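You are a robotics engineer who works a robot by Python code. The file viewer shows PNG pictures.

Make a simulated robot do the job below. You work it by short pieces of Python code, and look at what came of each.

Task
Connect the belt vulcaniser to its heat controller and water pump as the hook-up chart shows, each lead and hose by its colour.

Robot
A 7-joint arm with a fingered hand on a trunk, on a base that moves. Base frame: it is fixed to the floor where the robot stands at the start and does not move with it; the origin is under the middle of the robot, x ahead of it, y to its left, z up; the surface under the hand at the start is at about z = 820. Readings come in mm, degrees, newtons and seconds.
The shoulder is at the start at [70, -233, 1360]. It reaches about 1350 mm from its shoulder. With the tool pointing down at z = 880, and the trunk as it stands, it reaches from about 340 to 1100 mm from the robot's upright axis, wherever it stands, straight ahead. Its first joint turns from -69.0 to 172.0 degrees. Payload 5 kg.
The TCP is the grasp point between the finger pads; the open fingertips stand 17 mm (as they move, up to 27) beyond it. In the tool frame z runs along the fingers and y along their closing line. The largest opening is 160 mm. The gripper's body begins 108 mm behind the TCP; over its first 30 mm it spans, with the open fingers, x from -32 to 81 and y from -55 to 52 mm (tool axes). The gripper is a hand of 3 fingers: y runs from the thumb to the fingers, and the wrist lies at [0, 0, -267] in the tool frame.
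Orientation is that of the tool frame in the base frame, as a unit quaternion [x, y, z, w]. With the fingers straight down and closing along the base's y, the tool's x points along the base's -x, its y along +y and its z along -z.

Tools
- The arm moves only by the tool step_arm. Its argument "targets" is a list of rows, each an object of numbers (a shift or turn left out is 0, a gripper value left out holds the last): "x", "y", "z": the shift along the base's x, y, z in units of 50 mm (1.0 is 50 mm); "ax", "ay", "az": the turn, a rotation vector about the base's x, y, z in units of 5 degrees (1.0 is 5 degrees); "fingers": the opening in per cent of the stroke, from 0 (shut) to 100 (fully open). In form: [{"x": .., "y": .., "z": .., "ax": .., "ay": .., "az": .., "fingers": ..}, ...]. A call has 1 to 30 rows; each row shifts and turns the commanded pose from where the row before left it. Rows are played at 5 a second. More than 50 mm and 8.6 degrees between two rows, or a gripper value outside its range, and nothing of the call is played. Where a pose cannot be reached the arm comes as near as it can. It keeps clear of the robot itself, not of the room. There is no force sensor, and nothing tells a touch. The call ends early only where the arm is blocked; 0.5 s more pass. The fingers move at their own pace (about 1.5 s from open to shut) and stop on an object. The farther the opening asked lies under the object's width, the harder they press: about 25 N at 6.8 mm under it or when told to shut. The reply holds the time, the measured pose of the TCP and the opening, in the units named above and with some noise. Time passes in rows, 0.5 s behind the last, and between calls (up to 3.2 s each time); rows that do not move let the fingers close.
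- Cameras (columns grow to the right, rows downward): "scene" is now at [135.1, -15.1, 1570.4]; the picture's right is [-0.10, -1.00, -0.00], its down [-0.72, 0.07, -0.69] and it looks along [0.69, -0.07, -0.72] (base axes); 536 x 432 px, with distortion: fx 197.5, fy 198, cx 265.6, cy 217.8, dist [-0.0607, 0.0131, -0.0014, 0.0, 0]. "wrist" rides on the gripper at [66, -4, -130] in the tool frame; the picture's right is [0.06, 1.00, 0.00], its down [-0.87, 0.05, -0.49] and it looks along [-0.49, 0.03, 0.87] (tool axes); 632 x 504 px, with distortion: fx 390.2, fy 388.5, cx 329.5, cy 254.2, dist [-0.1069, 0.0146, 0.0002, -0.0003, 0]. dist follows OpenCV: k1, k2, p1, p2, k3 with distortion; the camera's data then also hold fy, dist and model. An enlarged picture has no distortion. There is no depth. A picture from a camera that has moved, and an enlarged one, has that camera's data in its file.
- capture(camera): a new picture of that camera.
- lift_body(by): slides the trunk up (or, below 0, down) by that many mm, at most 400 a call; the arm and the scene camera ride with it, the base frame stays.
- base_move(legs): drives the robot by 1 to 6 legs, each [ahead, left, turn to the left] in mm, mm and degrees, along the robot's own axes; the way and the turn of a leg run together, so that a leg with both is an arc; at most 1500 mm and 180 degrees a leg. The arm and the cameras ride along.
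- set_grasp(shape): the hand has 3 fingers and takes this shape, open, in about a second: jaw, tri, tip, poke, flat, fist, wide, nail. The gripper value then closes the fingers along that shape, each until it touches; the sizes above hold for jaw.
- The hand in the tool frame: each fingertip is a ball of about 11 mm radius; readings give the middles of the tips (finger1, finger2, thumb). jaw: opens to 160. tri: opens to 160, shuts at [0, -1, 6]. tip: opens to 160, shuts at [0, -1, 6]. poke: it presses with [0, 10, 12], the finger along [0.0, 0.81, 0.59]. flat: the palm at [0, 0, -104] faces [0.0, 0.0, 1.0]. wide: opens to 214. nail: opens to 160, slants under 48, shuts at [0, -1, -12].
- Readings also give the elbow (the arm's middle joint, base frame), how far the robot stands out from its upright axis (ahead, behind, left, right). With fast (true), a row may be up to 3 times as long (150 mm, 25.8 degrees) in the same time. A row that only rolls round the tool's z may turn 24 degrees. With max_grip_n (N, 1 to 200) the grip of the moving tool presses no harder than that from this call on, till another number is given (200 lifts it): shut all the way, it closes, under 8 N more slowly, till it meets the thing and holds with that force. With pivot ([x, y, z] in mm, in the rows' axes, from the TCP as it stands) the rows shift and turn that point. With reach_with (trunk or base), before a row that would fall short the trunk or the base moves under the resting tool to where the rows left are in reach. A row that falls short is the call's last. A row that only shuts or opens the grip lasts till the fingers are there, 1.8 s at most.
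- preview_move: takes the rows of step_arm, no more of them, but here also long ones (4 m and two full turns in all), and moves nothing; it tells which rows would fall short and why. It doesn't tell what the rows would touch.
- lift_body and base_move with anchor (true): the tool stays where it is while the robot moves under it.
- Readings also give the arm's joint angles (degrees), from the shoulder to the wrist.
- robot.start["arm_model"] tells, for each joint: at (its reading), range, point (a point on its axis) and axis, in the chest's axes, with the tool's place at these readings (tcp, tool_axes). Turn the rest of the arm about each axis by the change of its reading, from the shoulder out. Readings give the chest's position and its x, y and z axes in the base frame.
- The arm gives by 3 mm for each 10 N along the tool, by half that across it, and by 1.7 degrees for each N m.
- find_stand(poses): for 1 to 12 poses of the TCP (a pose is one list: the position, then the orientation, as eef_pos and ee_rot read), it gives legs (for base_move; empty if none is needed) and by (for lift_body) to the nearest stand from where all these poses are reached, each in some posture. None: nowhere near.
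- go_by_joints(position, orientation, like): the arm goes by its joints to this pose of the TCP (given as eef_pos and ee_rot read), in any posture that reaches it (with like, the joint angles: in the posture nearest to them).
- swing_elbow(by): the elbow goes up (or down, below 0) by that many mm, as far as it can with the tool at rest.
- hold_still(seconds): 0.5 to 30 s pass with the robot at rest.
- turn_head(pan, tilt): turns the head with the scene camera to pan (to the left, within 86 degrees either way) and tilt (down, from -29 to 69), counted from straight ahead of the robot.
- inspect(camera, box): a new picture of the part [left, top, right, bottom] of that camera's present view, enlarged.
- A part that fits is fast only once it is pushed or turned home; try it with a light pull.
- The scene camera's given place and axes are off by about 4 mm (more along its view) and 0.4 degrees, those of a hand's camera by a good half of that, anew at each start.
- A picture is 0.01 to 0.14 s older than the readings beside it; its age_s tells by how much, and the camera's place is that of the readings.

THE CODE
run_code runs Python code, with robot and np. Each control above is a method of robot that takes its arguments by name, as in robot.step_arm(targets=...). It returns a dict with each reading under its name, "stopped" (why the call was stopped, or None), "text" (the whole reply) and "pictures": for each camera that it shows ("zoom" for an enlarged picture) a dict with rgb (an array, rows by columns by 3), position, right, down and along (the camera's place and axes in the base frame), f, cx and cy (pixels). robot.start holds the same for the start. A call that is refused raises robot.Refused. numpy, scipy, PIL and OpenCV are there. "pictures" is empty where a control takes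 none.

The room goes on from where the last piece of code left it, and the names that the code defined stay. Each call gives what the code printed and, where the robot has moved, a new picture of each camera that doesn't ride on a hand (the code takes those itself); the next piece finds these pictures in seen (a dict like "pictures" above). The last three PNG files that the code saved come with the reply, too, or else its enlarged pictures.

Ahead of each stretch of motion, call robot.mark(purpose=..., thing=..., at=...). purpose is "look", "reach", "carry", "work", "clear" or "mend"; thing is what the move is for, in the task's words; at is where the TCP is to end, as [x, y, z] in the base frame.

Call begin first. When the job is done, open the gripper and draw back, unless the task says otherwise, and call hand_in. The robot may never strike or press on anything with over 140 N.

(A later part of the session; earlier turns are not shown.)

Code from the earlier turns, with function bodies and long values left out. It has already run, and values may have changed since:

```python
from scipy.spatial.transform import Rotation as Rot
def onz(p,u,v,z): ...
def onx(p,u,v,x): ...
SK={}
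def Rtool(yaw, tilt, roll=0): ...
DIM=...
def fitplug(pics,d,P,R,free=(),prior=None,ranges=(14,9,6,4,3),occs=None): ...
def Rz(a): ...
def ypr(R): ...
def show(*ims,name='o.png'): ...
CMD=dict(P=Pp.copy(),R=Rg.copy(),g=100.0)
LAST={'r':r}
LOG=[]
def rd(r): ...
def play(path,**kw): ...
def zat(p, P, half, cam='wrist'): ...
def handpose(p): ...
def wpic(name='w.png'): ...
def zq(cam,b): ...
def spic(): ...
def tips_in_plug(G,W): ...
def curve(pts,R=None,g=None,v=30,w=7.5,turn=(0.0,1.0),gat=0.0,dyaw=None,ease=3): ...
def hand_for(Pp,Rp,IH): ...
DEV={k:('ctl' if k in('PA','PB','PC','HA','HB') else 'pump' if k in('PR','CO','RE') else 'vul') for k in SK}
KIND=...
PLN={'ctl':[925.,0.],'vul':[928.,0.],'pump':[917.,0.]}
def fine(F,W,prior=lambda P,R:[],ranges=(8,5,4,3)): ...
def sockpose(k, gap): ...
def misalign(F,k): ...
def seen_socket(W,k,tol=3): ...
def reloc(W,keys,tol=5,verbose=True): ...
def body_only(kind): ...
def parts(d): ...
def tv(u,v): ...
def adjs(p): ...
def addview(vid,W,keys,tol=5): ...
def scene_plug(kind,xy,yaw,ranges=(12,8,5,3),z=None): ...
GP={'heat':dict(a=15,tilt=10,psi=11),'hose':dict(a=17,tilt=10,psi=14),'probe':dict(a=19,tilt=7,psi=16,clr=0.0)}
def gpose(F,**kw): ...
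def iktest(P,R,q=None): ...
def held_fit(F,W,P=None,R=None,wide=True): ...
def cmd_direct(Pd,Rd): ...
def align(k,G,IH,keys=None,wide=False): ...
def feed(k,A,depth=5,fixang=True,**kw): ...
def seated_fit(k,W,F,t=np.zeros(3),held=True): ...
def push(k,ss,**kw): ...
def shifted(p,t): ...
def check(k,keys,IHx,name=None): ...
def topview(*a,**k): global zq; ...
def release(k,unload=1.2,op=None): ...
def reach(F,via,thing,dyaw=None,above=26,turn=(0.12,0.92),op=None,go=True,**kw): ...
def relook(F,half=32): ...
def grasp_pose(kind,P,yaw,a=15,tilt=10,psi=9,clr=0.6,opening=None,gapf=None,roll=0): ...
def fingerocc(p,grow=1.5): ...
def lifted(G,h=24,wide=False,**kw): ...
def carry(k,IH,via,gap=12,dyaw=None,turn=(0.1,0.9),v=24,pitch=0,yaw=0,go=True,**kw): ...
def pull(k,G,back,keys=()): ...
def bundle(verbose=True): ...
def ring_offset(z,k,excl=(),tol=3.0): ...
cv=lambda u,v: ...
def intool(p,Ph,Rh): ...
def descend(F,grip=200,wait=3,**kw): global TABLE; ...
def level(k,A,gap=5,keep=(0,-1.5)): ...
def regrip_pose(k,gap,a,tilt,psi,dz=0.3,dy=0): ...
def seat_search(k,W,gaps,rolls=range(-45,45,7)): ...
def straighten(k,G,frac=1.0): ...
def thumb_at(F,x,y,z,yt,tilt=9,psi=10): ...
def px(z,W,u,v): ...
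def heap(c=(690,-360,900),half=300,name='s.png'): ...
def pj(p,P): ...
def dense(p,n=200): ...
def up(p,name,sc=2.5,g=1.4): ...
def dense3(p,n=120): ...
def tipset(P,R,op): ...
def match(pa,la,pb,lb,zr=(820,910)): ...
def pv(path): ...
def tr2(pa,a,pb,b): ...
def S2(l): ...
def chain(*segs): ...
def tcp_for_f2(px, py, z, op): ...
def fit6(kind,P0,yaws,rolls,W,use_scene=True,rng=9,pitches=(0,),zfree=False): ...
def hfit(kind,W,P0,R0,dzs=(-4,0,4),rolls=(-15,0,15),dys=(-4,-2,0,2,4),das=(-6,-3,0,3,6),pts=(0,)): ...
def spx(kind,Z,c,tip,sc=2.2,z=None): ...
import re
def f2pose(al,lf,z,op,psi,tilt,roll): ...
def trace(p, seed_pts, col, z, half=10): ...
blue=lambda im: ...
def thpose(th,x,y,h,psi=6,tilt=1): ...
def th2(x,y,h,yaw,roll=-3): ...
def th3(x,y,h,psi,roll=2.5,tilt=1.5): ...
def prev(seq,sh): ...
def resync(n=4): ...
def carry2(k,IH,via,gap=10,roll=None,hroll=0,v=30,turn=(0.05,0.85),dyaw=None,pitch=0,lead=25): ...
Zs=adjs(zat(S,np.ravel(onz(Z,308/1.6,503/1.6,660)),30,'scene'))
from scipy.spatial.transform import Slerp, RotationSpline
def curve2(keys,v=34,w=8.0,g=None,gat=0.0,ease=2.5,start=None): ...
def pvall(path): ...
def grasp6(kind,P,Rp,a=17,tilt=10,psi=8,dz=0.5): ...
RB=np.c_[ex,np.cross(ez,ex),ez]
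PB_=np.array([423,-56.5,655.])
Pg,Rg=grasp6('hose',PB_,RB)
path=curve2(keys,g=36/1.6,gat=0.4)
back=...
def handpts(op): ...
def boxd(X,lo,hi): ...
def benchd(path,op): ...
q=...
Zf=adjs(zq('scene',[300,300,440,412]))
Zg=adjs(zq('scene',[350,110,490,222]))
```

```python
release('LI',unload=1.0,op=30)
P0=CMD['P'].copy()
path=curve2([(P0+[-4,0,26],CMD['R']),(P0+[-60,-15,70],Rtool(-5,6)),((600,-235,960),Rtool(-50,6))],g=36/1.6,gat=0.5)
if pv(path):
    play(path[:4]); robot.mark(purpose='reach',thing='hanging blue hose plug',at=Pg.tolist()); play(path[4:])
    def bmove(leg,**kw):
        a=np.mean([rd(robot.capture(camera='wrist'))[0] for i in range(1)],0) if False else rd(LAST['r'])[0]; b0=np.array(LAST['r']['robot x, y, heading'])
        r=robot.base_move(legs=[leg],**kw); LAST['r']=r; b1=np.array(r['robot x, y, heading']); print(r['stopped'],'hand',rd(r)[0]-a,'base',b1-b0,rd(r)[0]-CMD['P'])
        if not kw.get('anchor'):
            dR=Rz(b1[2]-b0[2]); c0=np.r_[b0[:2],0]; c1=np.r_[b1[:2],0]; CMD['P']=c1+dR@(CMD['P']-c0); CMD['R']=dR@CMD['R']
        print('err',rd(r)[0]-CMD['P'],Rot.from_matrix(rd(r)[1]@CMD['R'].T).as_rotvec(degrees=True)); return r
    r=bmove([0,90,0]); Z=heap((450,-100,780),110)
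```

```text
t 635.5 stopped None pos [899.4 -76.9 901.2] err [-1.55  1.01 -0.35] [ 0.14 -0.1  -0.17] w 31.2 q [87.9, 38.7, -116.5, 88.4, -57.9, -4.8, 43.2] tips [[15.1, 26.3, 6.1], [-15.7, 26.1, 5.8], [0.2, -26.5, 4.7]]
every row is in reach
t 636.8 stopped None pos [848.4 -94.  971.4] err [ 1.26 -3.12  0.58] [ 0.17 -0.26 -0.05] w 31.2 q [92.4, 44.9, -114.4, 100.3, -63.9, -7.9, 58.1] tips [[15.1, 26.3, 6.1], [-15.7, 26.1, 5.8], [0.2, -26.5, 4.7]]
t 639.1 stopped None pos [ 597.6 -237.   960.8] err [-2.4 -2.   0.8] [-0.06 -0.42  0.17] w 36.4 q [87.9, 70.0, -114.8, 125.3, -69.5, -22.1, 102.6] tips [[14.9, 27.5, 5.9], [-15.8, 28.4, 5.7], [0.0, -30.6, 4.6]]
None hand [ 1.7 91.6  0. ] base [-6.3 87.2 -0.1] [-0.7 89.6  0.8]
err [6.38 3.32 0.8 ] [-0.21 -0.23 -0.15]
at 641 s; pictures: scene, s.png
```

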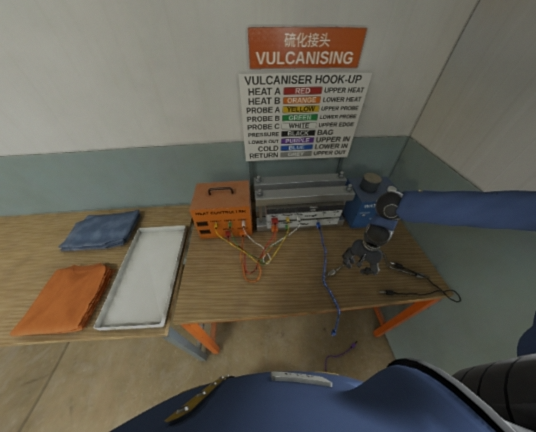

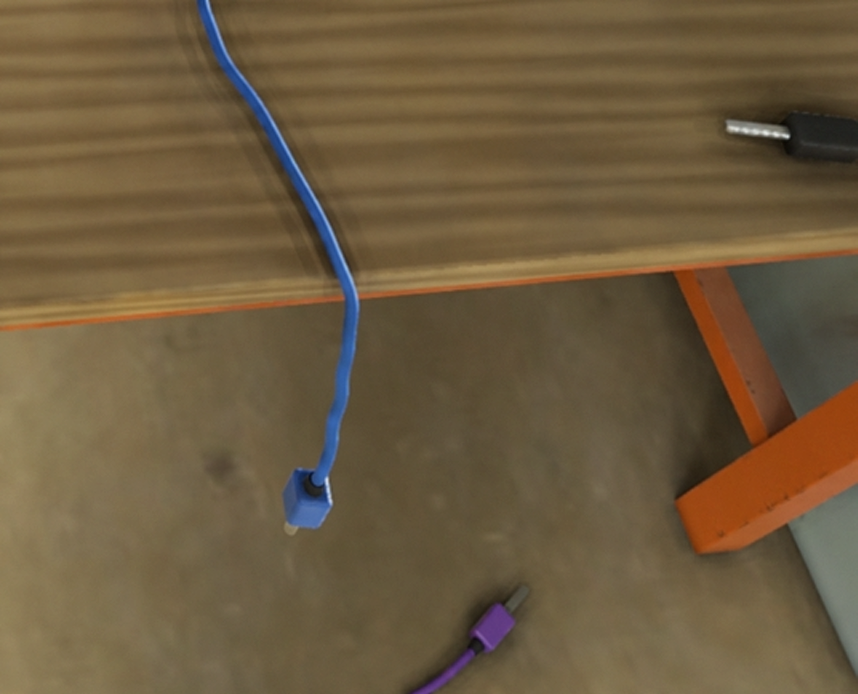

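```python
CMD['P']=np.array([600.,-144.6,960.])
Zs2=adjs(zat(spic(),PB_,30,'scene'))
G=fitplug([Zs,Zs2],DIM['hose'],PB_,RB,ranges=(5,4,3,2)); print(G['P'],G['R'].T.round(2),G['rms'],G['n'])
if abs(G['P'][2]-655)<25: PB_=G['P'].copy(); RB=G['R'].copy()
Pg,Rg=grasp6('hose',PB_,RB); Ppre=Pg-Rg[:,2]*50; Rmid=Slerp([0,1],Rot.from_matrix([Rtool(-80,5),Rg]))
path=curve2([((425,-160,905),Rmid(0.15).as_matrix()),((365,-155,770),Rmid(0.6).as_matrix()),(Ppre+[-28,-18,4],Rmid(.95).as_matrix()),(Ppre,Rg)])
print(benchd(path,36))
if pvall(path):
    play(path); W=wpic(); print(LAST['r']['elbow']); Zw=zat(W,PB_,50); up(Zw,'zw.png',1.4,1.2)
```

```text
[414.   -45.81 698.39] [[-0.02 -0.05 -1.  ]
 [ 0.96 -0.28 -0.01]
 [-0.28 -0.96  0.06]] 0.43021461762925406 37
[125, 124, 119, 112, 103, 87, 69, 53, 47, 44, 40, 45, 45, 44, 40, 35, 23, 20]
18 1 every row is in reach
t 645.8 stopped None pos [ 411.  -111.3  678.6] err [-0.04 -0.5   1.62] [-0.42  0.05 -0.04] w 36.5 q [23.8, 60.2, -112.5, 69.6, 50.4, 60.0, 142.9] tips [[14.9, 27.5, 5.9], [-15.8, 28.4, 5.7], [0.0, -30.6, 4.6]]
[250.0, -401.6, 1210.9]
at 646 s; pictures: scene, w.png, zw.png
```

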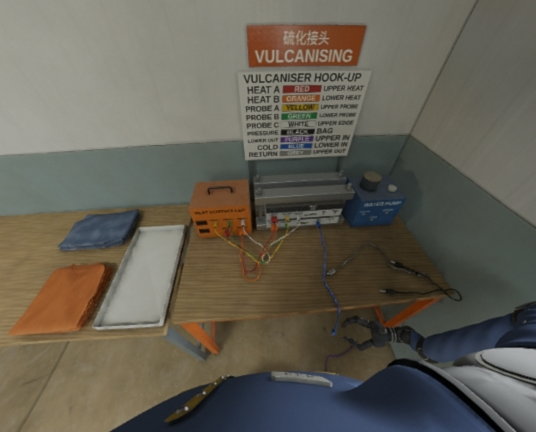

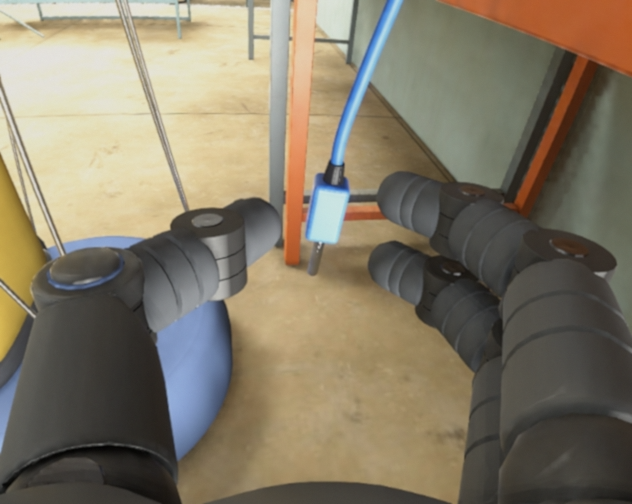

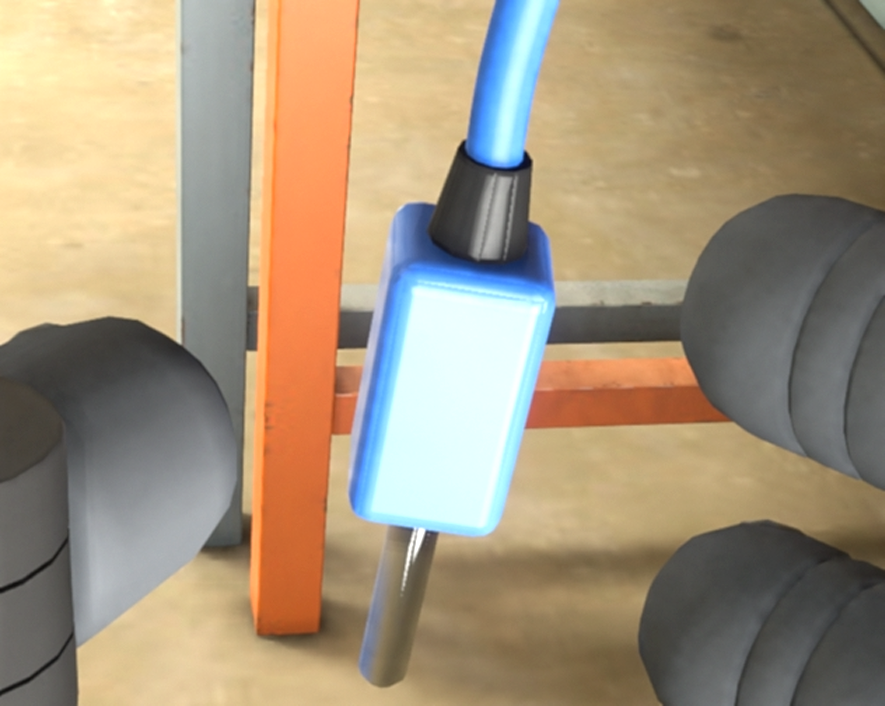

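```python
Zs3=adjs(zat(spic(),PB_,30,'scene')); u,v=pj(Zs3,PB_)
P0=tr2(Zw,(458/1.4,375/1.4),Z,(308/1.6,499/1.6)); print(P0)
oc=fingerocc(Zw,1.0)
G=fitplug([Zw],DIM['hose'],P0,RB,ranges=(20,12,8,5,4,3),occs=[oc]); print(G['P'],G['R'].T.round(3),G['rms'],G['n'])
G.update(kind='hose',z=Zw); F=fine(G,W); F['W']=W
G=fitplug(F['zs']+[Zs3],DIM['hose'],F['P'],F['R'],ranges=(5,4,3),occs=[fingerocc(z,.5) for z in F['zs']]+[[]]); print(G['P'],G['R'].T.round(3),G['rms'],G['n'])
show(F['im']); Ph,Rh=handpose(W); print(Ph-CMD['P'],tips_in_plug(F,W).round(1).tolist())
for u,v in ((440,3),(540,38),(630,72)): print(np.ravel(onx(W,u,v,480)).round(0))
```

```text
[422.74 -61.   655.3 ]
[422.83 -59.97 655.08] [[-0.1  -0.01 -0.99]
 [ 0.98 -0.19 -0.09]
 [-0.19 -0.98  0.03]] 0.4489649028745541 181
fine hose P [422.82 -60.14 655.17] ypr [-172.83   84.34  -71.51] rms 0.57 n 409
[422.84 -60.09 655.14] [[-0.1  -0.01 -0.99]
 [ 0.98 -0.2  -0.09]
 [-0.19 -0.98  0.03]] 0.5556802010668169 426
[-0.34  0.1   0.07] [[-37.3, 21.8, 45.2], [-7.3, 26.5, 50.1], [-15.3, -34.0, 47.3]]
[480. -21. 752.]
[ 480. -101.  752.]
[ 480. -141.  752.]
at 646 s; pictures: o.png
```

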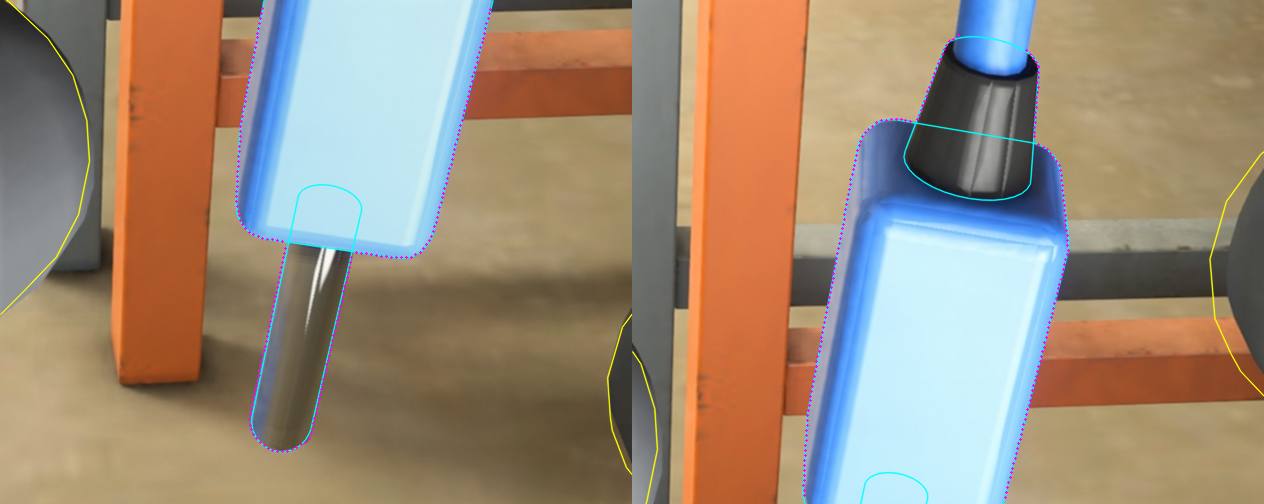

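```python
Pg,Rg=grasp6('hose',F['P'],F['R'],a=16,tilt=10,psi=8,dz=0.3); off=Ph-CMD['P']; Pc=Pg-off
path=curve2([(Pc-Rg[:,2]*22,Rg),(Pc,Rg)],v=14,ease=2)+[(Pc,Rg,None),(Pc,Rg,0),(Pc,Rg,None),(Pc,Rg,None)]
if pv(path):
    play(path,max_grip_n=18); W=wpic(); Ph,Rh=handpose(W)
    G=hfit('hose',W,F['P'],F['R'],dzs=(0,),rolls=(0,),dys=(-4,-2,0,2,4),das=(-6,-3,0,3,6))
```

```text
every row is in reach
t 648.7 stopped None pos [421.5 -66.2 668.8] err [-0.85 -0.19  1.33] [-0.31  0.43  0.24] w 9.3 q [29.0, 59.0, -117.5, 73.7, 44.3, 55.2, 137.1] tips [[14.8, 14.5, 5.9], [-16.0, 16.5, 7.8], [-0.7, -17.2, 4.2]]
fine hose P [423.97 -59.3  654.24] ypr [179.25  84.54 -80.33] rms 0.76 n 251
tips [[-28.0, 11.1, -1.1], [2.0, 17.1, 3.1], [-9.1, -18.4, 3.2]]
at 649 s; pictures: scene, w.png, o.png
```

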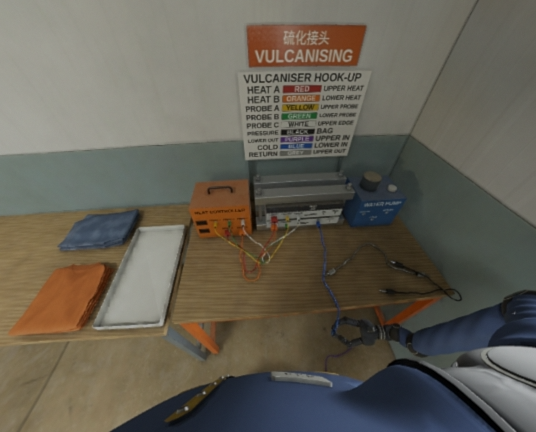

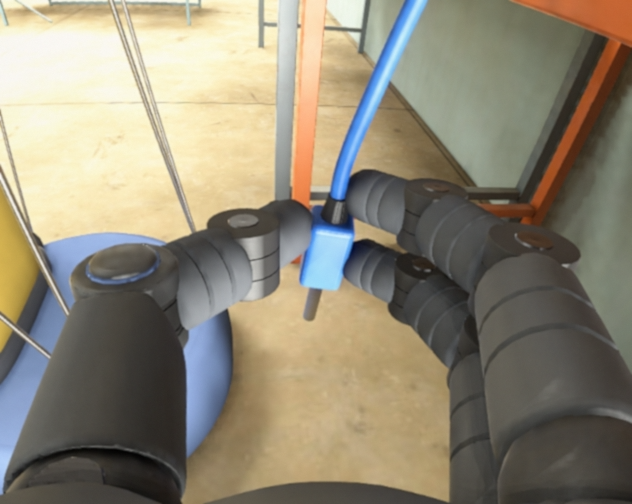

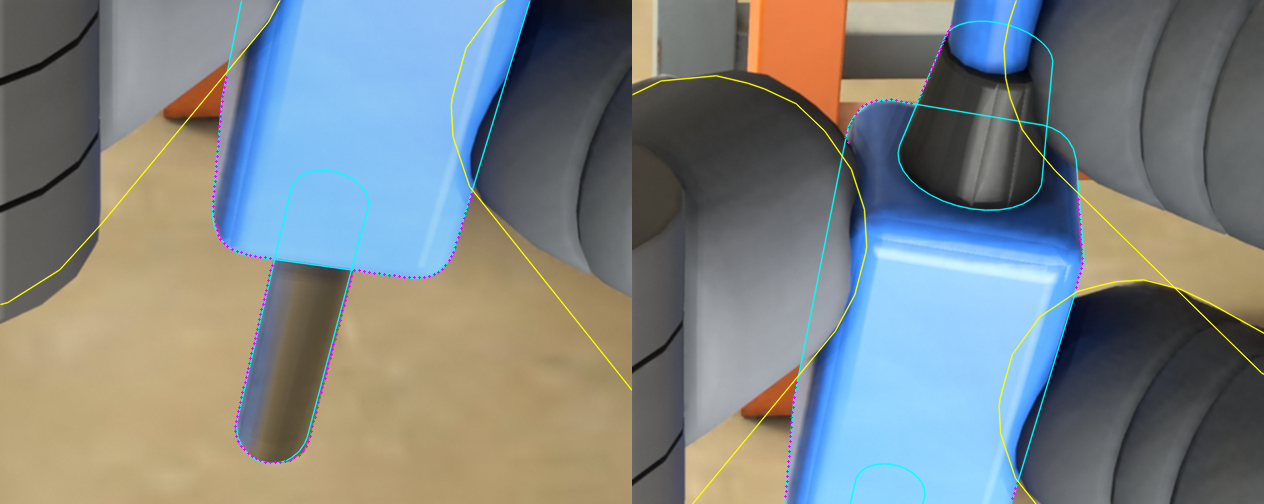

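```python
IH=G['IH']; k='CO'
def endpose(k,IH,gap=10,hroll=0,pitch=0):
    Pp,Rs=sockpose(k,gap); rs=np.arange(-180,181,.5)
    def up_(r_):
        Rh_=Rs@Rot.from_euler('x',r_,degrees=True).as_matrix()@IH[1].T; a=ypr(Rh_@Rtool(0,0).T); return abs(a[2]-hroll)
    roll=rs[np.argmin([up_(r_) for r_ in rs])]
    Rpl=Rs@Rot.from_euler('YX',[pitch,roll],degrees=True).as_matrix(); d=DIM[KIND[k]]; L=d['L']/2+d['Lp']; Pp=Pp+Rs@[L,0,0]-Rpl@[L,0,0]
    Pd,Rd=hand_for(Pp,Rpl,IH); Pc,Rc=cmd_direct(Pd,Rd); print('hand',Pc.round(1),ypr(Rc@Rtool(0,0).T)); return Pc,Rc
Pe,Re=endpose('CO',IH,gap=9); Rg=CMD['R'].copy(); Rmid=Slerp([0,1],Rot.from_matrix([Rtool(-80,8),Rg])); P0=CMD['P'].copy()
path=curve2([(P0+[-28,-8,28],Rg),((378,-105,800),Rmid(0.75).as_matrix()),((420,-160,945),Rmid(0.3).as_matrix()),((560,-270,1010),Rtool(-62,9)),((750,-390,960),Rtool(-10,10)),(Pe+[-25,0,8],Re),(Pe,Re)],v=36)
print(benchd(path,12))
if pvall(path):
    robot.mark(purpose='carry',thing='blue hose plug to COLD',at=Pe.tolist()); play(path,max_grip_n=18)
    A=align('CO',G,IH,keys=['CO','PR','RE']); Z=heap((700,-300,850),260)
```

```text
hand [ 853.5 -407.6  888.3] [  6.42 -11.23   0.24]
[23, 26, 34, 38, 40, 42, 60, 69, 87, 106, 125, 144, 157, 168, 174, 174, 171, 166, 159, 150, 139, 128, 111, 87, 64, 54, 51]
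27 1 every row is in reach
t 654.5 stopped None pos [ 852.6 -409.2  887.5] err [-0.95 -1.6  -0.83] [ 0.06 -0.17  0.01] w 9.3 q [70.4, 66.1, -93.0, 73.5, -56.1, -1.9, 0.3] tips [[14.8, 14.5, 5.9], [-15.3, 16.1, 7.7], [0.6, -16.2, 4.4]]
bad hole PR 0 9 2.18
bad hole RE 0 0 3.44
reloc ['CO', 'PR', 'RE'] [-0.49 -0.04 -0.64] res [0.0] sd [1.03 0.11 0.79]
fine hose P [ 866.81 -406.01  878.87] ypr [-1.34 -0.38 -0.78] rms 0.78 n 241
shift in hand [-0.51  0.29  1.  ] [ 0.22 -0.21  0.1 ] tips [[-28.7, 10.6, -0.1], [0.7, 16.2, 4.0], [-11.0, -18.0, 3.6]]
CO tip - socket (along, left, up) [-9.09  0.08 -1.86] angles [-0.21 -0.38 -0.78]
hand-cmd [-0.76 -0.08 -1.82]
at 654 s; pictures: scene, w.png, o.png, s.png
```

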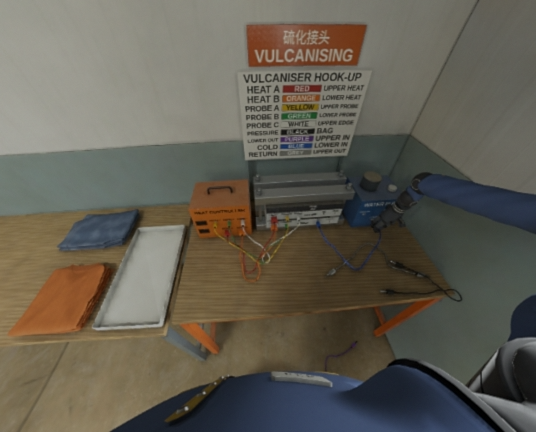

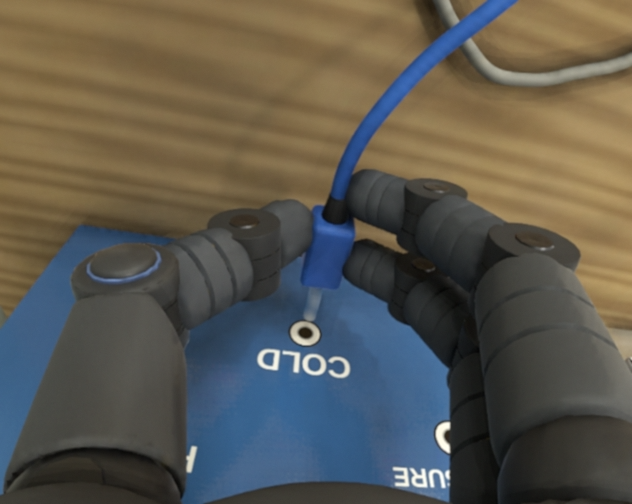

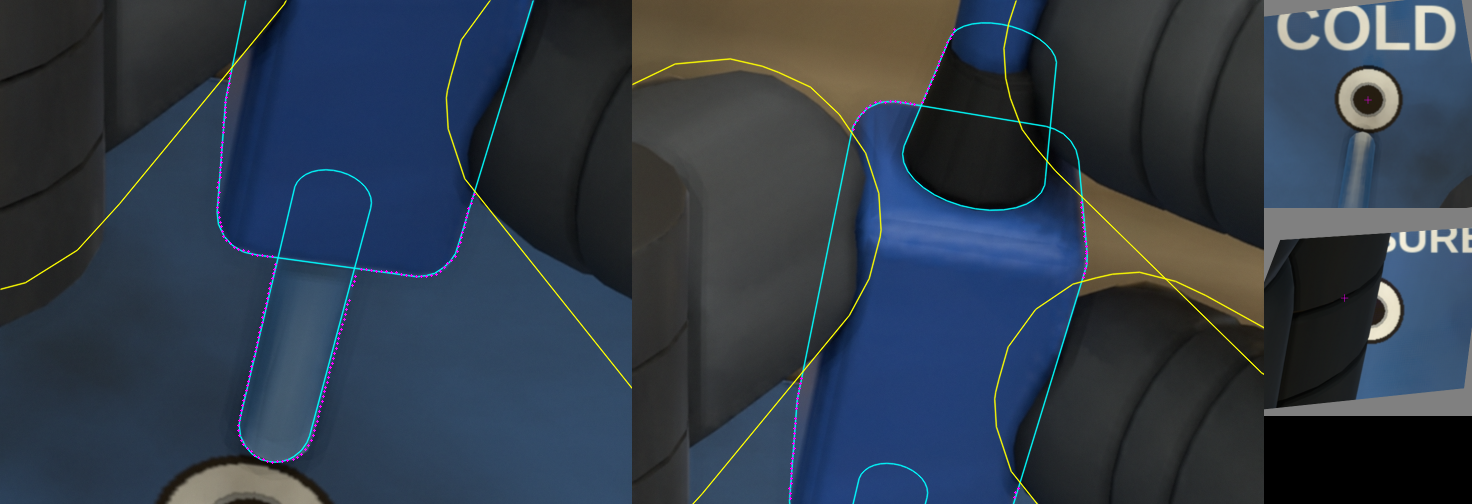

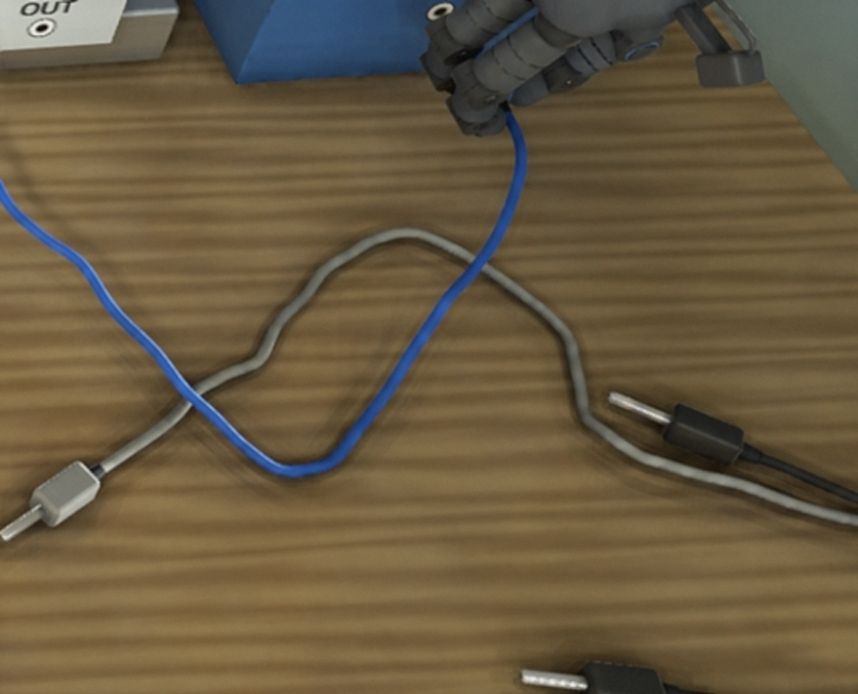

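```python
robot.mark(purpose='work',thing='press the blue plug into COLD',at=(CMD['P']+[39,0,0]).tolist())
A['e'][2]+=0.3
feed('CO',A,depth=14,max_grip_n=18)
C=check('CO',[],A['IH'],name='w.png'); print(C['gap'])
```

```text
correction [-0.   -0.08  1.56] [-0. -0. -0.]
t 656.3 stopped None pos [ 874.1 -409.   888.9] err [-2.53 -0.86 -0.99] [ 0.06 -0.17  0.01] w 9.3 q [71.0, 63.8, -92.7, 69.8, -57.0, -1.2, -0.8] tips [[14.8, 14.5, 5.9], [-15.3, 16.1, 7.7], [0.6, -16.2, 4.4]]
CO face of plug - socket [-16.46  -0.31  -0.14] angles [ 0.45  1.26 -0.47] rms 0.52 n 185
ring [-0.48  1.6 ] score 0.38 120 t [0.   1.07 0.65] -> [-0.68  1.46 -0.31]
CO face of plug - socket [-17.67   0.03  -0.73] angles [ 0.6   2.18 -0.27] rms 0.65 n 183
hand - cmd [-1.5  -0.35 -1.9 ] tips [[-27.5, 11.1, -2.0], [1.7, 16.3, 3.3], [-10.5, -17.7, 2.7]]
17.6669170838927
at 656 s; pictures: scene, w.png, o.png
```

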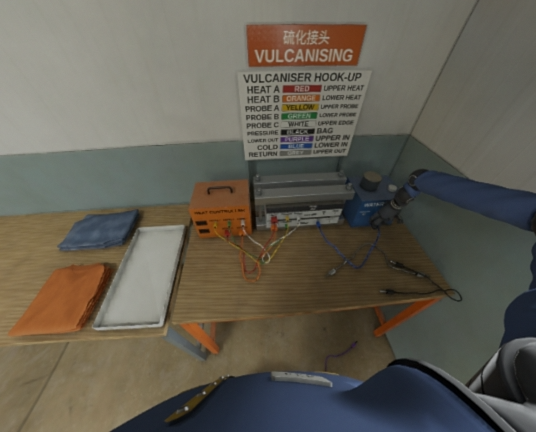

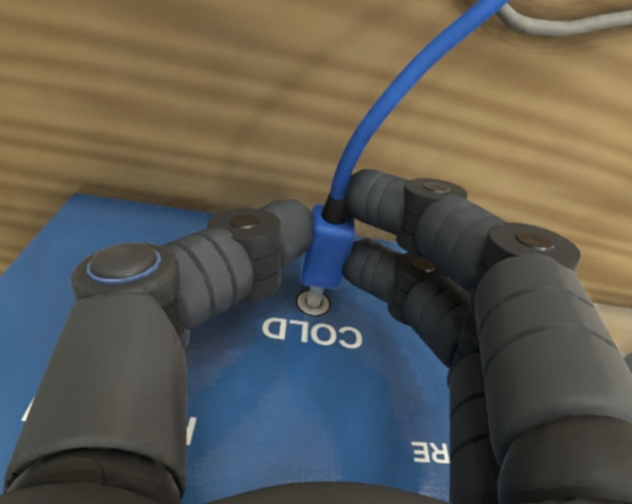

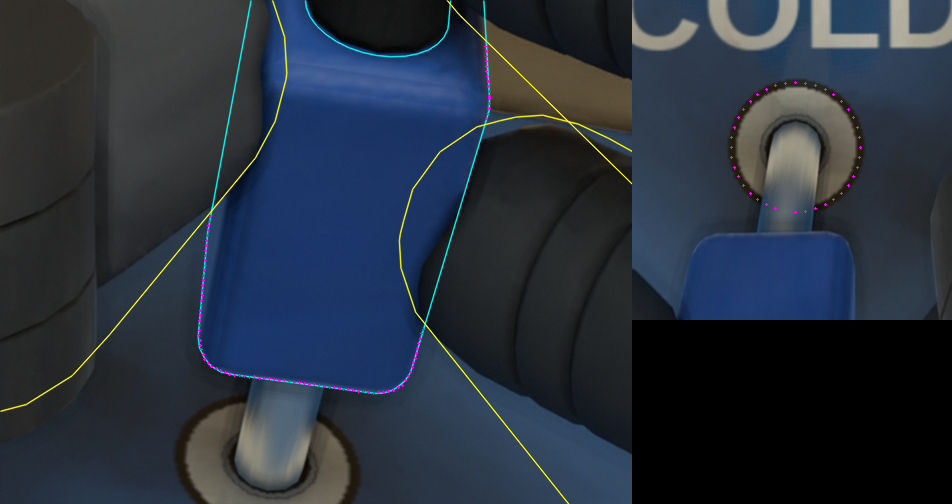

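```python
CMD['P']=CMD['P'].copy(); n=Rz(PLN[DEV['CO']][1])[:,0]; P0=CMD['P']-[0,0,0.5]
play([(P0+n*s,CMD['R'],None) for s in (3,7,11,14.5,17.5,19.7,21.2)],max_grip_n=25)
C2=check('CO',[],C['IH'],name='w.png'); print(C2['gap'])
```

```text
t 658.0 stopped None pos [ 892.2 -410.2  888.2] err [-5.62 -1.64 -1.19] [-0.17  0.06 -0.13] w 9.3 q [71.3, 61.5, -92.6, 66.1, -57.7, -0.3, -2.0] tips [[14.8, 14.5, 5.9], [-15.5, 17.1, 6.6], [-0.1, -16.2, 3.5]]
CO face of plug - socket [-0.56  0.86 -0.24] angles [ 0.64  0.24 -1.66] rms 0.71 n 182
ring [0.64 1.44] score 0.24 30 t [ 0.   -0.03  0.96] -> [-0.44 -0.72 -0.03]
CO face of plug - socket [-1.81  0.12 -0.64] angles [ 0.93  1.71 -1.54] rms 0.72 n 179
hand - cmd [-5.95 -0.79 -2.13] tips [[-26.6, 10.9, -2.1], [2.6, 16.7, 4.1], [-9.2, -18.1, 2.8]]
1.810448550664969
at 659 s; pictures: scene, w.png, o.png
```

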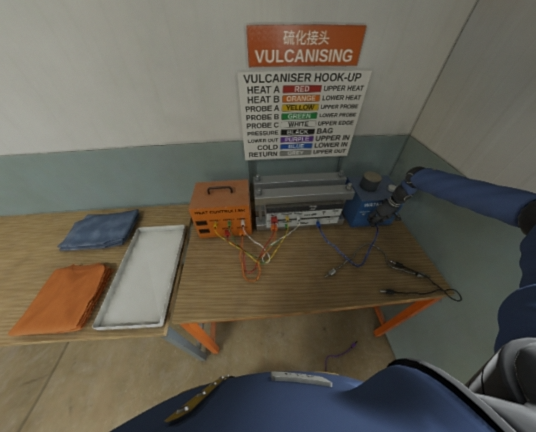

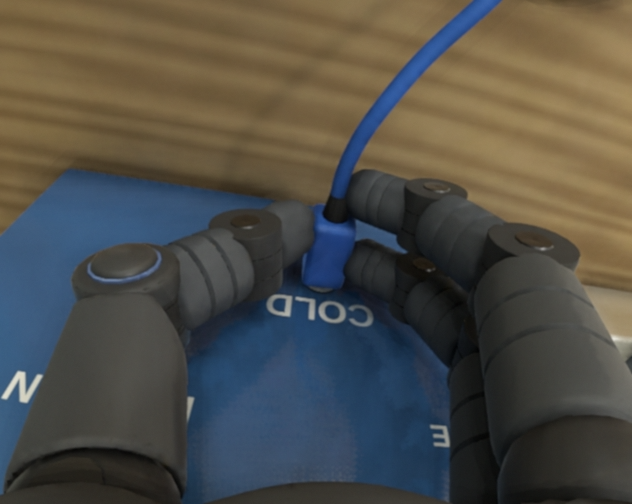

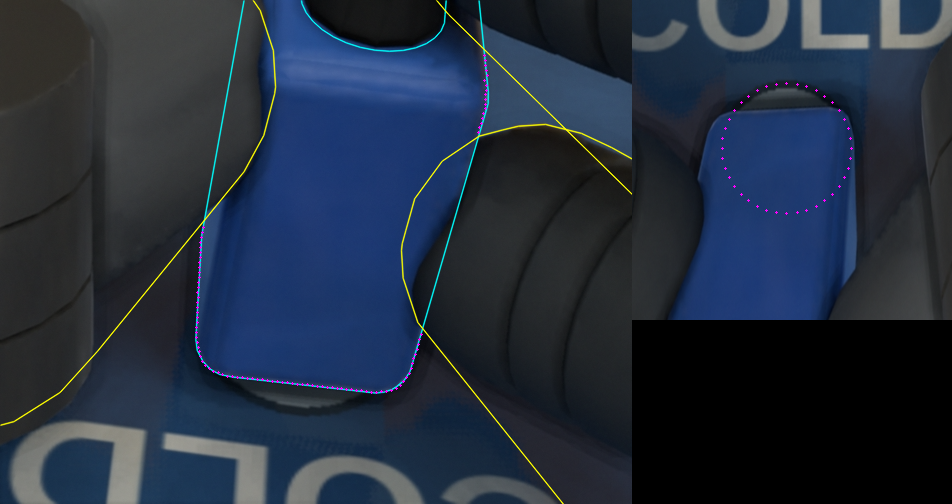

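```python
push('CO',(1.3,2.5),max_grip_n=32)
C3=check('CO',[],C2['IH']); print(C3['gap'])
```

```text
t 659.4 stopped None pos [ 894.1 -409.9  888.2] err [-6.22 -1.29 -1.19] [-0.16  0.17 -0.24] w 9.3 q [71.3, 61.3, -92.6, 65.8, -57.8, -0.3, -1.9] tips [[14.8, 14.5, 5.9], [-15.5, 17.1, 6.6], [-0.1, -16.2, 3.5]]
CO face of plug - socket [ 1.52  0.39 -0.25] angles [ 0.44 -0.07 -1.79] rms 0.61 n 184
ring [0.4  1.68] score 0.23 12 t [0.   0.42 0.84] -> [0.   0.21 0.42]
CO face of plug - socket [ 1.24  0.16 -0.46] angles [ 0.54  0.47 -1.72] rms 0.65 n 182
hand - cmd [-6.   -0.61 -1.49] tips [[-27.3, 10.7, -0.7], [2.0, 16.7, 4.9], [-9.6, -18.2, 3.8]]
-1.2400060696520239
at 659 s; pictures: scene, o.png
```

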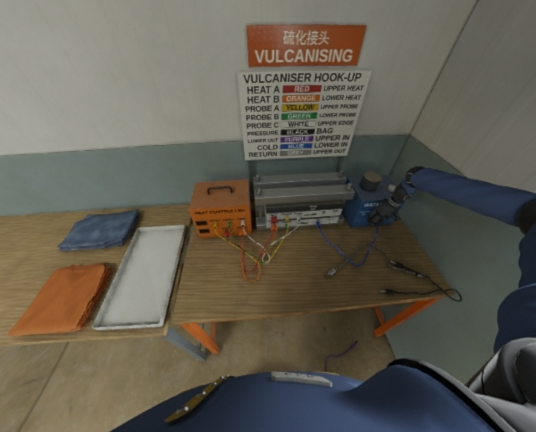

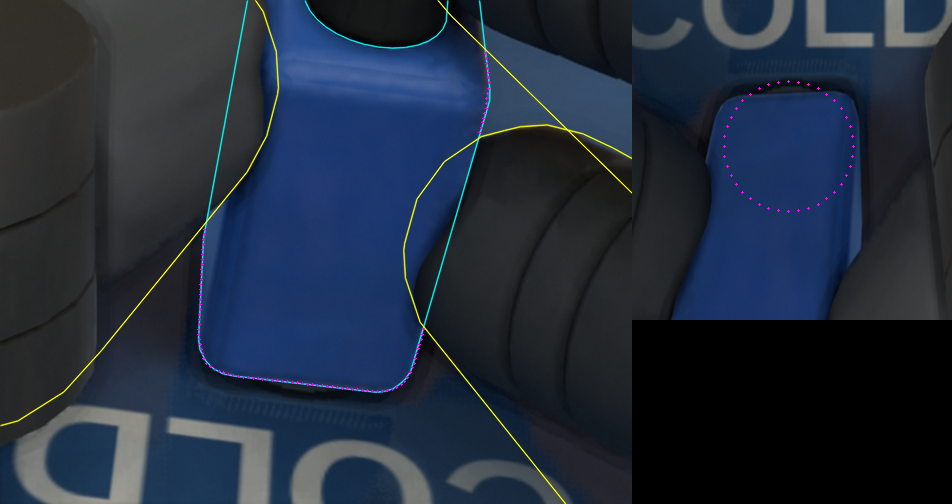

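```python
C4=pull('CO',C3,6.9); print(C4['gap'])
```

```text
t 660.0 stopped None pos [ 893.8 -409.6  888.2] err [ 0.38 -1.13 -1.19] [-0.15 -0.17 -0.13] w 9.2 q [71.2, 61.8, -92.4, 66.6, -57.5, -0.6, -1.7] tips [[14.8, 14.5, 5.9], [-15.5, 17.1, 6.6], [-0.1, -16.2, 3.5]]
CO face of plug - socket [ 0.5   0.28 -0.2 ] angles [ 0.22  0.19 -1.76] rms 0.6 n 182
ring [0.08 0.64] score 0.21 9 t [0.   0.37 0.84] -> [0.   0.19 0.42]
CO face of plug - socket [ 0.25  0.07 -0.45] angles [ 0.3   0.54 -1.64] rms 0.61 n 185
hand - cmd [-0.47 -0.44 -1.48] tips [[-27.7, 10.8, -0.8], [1.5, 16.9, 4.9], [-9.9, -18.1, 3.8]]
-0.24860384793934132
at 660 s; pictures: scene, o.png
```

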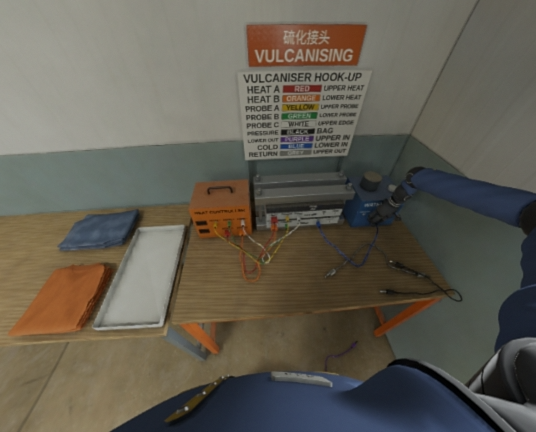

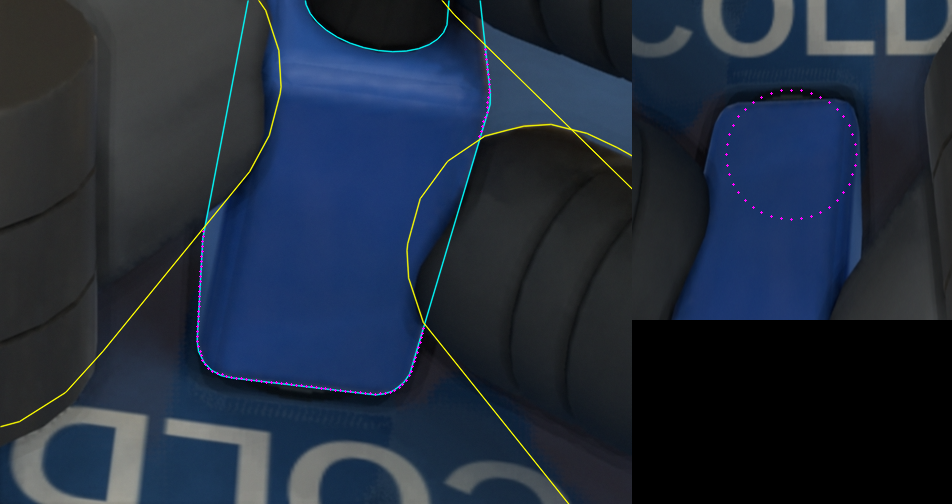

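```python
Z=heap((700,-300,850),260); FG=spx('hose',Z,(66,493),(1,538),sc=1.6)
GP['hose']=dict(a=15,tilt=3.5,psi=8,clr=-0.3)
release('CO',unload=0.8,op=30)
Pg,Rg=gpose(FG); P0=CMD['P'].copy()
path=curve([P0+[-5,0,26],P0+[-60,15,70],(740,-280,960),(660,-140,915),Pg+[0,0,28]],Rg,v=26,w=8.3,turn=(0.1,0.97),dyaw=140); print(len(path))
if pv(path):
    play(path[:4]); robot.mark(purpose='reach',thing='grey hose plug',at=Pg.tolist()); play(path[4:]); F=relook(FG)
```

```text
guess [649.24 -81.8  828.8 ] 117
scene hose [649.24 -81.13 828.8 ] 116.6 rms 0.28
t 661.9 stopped None pos [ 892.2 -409.4  891.1] err [-2.02 -0.91  1.71] [-0.15 -0.41 -0.01] w 30.4 q [71.2, 62.0, -92.3, 66.9, -57.4, -0.7, -1.7] tips [[15.1, 26.1, 6.0], [-14.7, 26.0, 5.9], [-0.6, -26.9, 4.3]]
22
every row is in reach
t 663.2 stopped None pos [ 860.2 -403.7  948.8] err [-1.18 -1.06  1.29] [-0.29 -0.52  0.01] w 30.4 q [74.9, 67.4, -92.2, 76.1, -61.4, -2.0, -1.3] tips [[15.1, 26.1, 6.0], [-14.7, 26.0, 5.9], [-0.6, -26.9, 4.3]]
t 667.0 stopped None pos [654.3 -91.8 865.6] err [-0.4  -1.46  0.8 ] [0.35 0.72 0.04] w 30.4 q [74.0, 61.6, -104.4, 110.4, -64.9, -13.1, -78.7] tips [[15.1, 26.1, 6.0], [-14.7, 26.0, 5.9], [-0.6, -26.9, 4.3]]
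relook [651.2  -80.13 829.64] [116.86   0.19  -0.27] rms 0.56 score 8.7 hand-cmd [-0.31 -0.27  0.32]
at 667 s; pictures: scene, f.png, w.png, o.png
```

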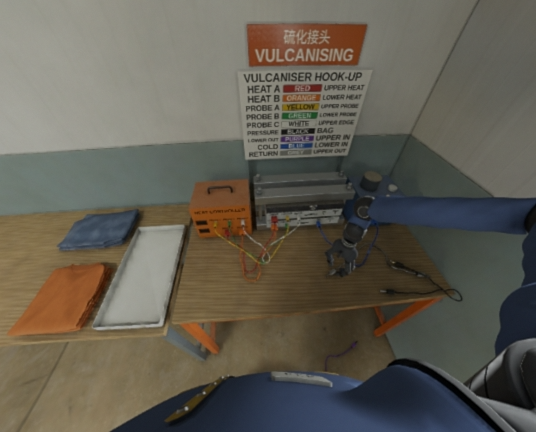

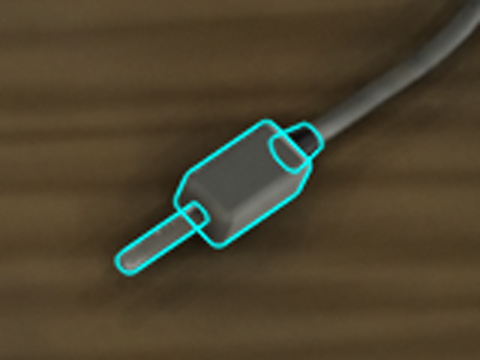

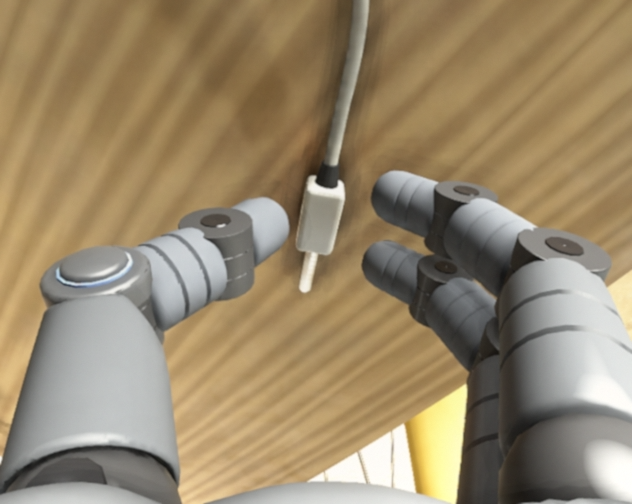

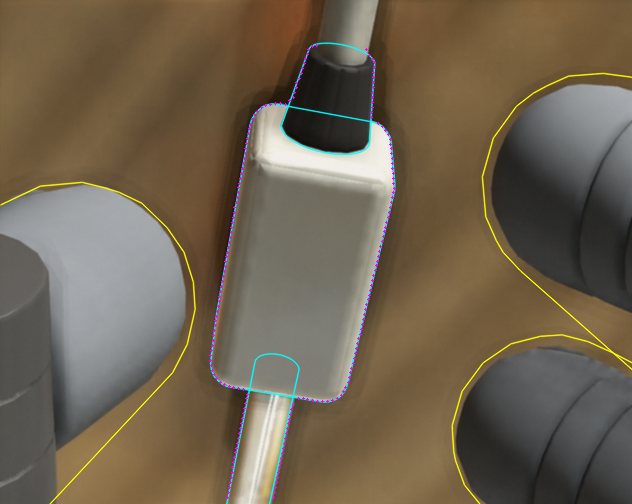

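```python
G=descend(F,grip=16,wait=2,table=F['P'][2]-9.0,clr=-0.8)
robot.mark(purpose='carry',thing='grey hose plug to RETURN',at=(SK['RE']-[60,0,0]).tolist())
G1=lifted(G,h=16)
```

```text
descend by [  2.3    1.29 -27.98] to [657.   -89.05 836.82]
t 669.5 stopped None pos [656.4 -91.  841. ] err [-0.6  -1.95  4.18] [ 0.29  0.1  -0.3 ] w 10.9 q [71.9, 60.5, -104.7, 108.3, -62.7, -14.2, -80.2] tips [[15.0, 16.8, 6.3], [-14.4, 17.5, 6.6], [-0.2, -16.0, 5.0]]
held [649.72 -81.65 830.44] [114.98  -0.23  -2.08] rms 0.56 score 8.4 tips [[-28.0, 12.0, 2.8], [0.8, 17.6, 4.6], [-7.6, -17.9, 4.0]]
fine hose P [649.64 -81.55 830.3 ] ypr [114.99  -0.23  -2.  ] rms 0.76 n 273
tips [[-28.1, 12.0, 3.0], [0.7, 17.5, 4.7], [-7.8, -17.9, 4.1]] hand-cmd [-0.89 -1.57  3.18]
t 670.5 stopped None pos [656.7 -90.1 855.5] err [-0.3  -1.05  2.68] [ 0.5   0.26 -0.36] w 11.0 q [72.8, 61.2, -104.0, 109.5, -63.9, -13.7, -79.5] tips [[15.0, 16.8, 6.3], [-14.4, 17.5, 6.6], [-0.2, -15.7, 3.4]]
fine hose P [650.11 -80.66 844.64] ypr [115.2   -0.82  -3.29] rms 0.77 n 262
shift in hand [-0.1   0.03  0.11] [ 1.23 -0.27 -0.23] tips [[-28.1, 11.9, 3.5], [0.7, 17.4, 5.1], [-8.0, -17.8, 5.5]]
at 671 s; pictures: scene, w.png, o.png
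```

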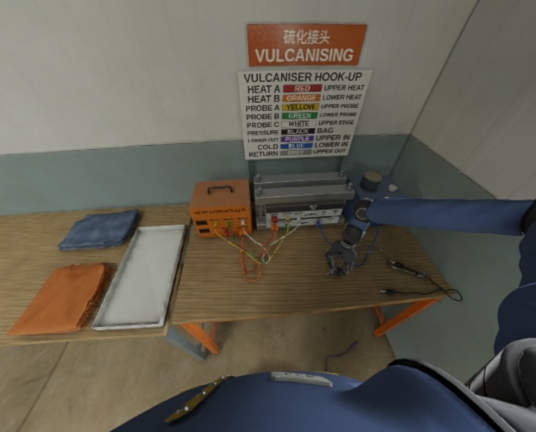

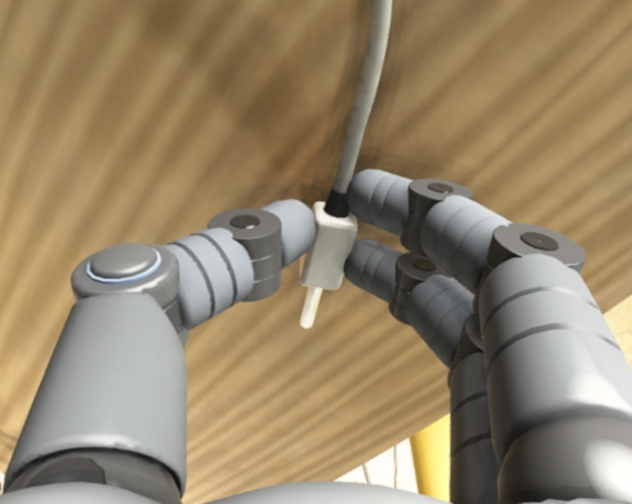

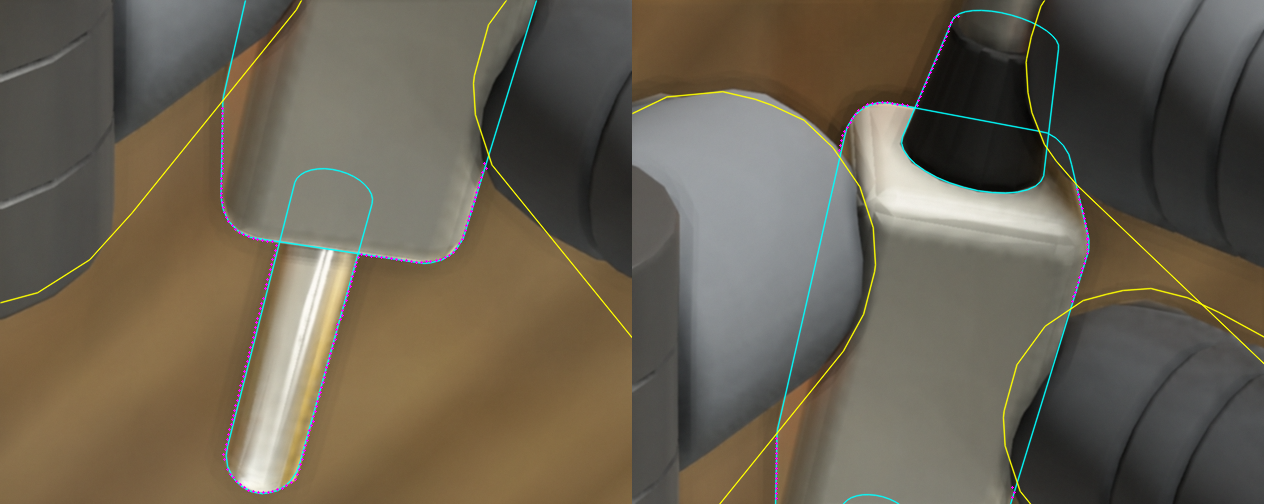

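```python
IH=G1['IH']
path=carry2('RE',IH,[(625,-110,915),(590,-250,975),(670,-410,985),(780,-470,958)],gap=9,v=30,turn=(0.02,0.8),dyaw=-115,lead=22)
if pvall(path):
    play(path,max_grip_n=14); A=align('RE',G1,IH,keys=['RE']); Z=heap((680,-350,850),280)
```

```text
hand [ 854.  -478.   940.8] [ 8.32 -3.01 -0.22]
rows 24
24 1 every row is in reach
t 675.8 stopped None pos [ 852.3 -478.3  943. ] err [-1.73 -0.3   2.2 ] [-0.1  -0.09 -0.17] w 11.6 q [78.4, 62.5, -96.9, 60.6, -69.0, 3.4, -9.0] tips [[15.0, 16.8, 6.3], [-14.4, 17.5, 6.6], [-0.2, -15.7, 3.4]]
reloc ['RE'] [-1.09 -0.26 -1.13] res [0.0] sd [0.92 0.11 0.91]
fine hose P [ 865.25 -475.86  931.09] ypr [-1.08 -1.23 -5.16] rms 0.75 n 238
shift in hand [-0.78  0.22  0.99] [ 1.62 -0.82 -0.34] tips [[-28.8, 11.5, 5.3], [0.1, 16.8, 6.5], [-8.7, -18.3, 6.2]]
RE tip - socket (along, left, up) [-9.87  0.12  0.62] angles [ 0.06 -1.23 -5.16]
hand-cmd [-1.69 -0.16  0.04]
at 676 s; pictures: scene, w.png, o.png, s.png
```

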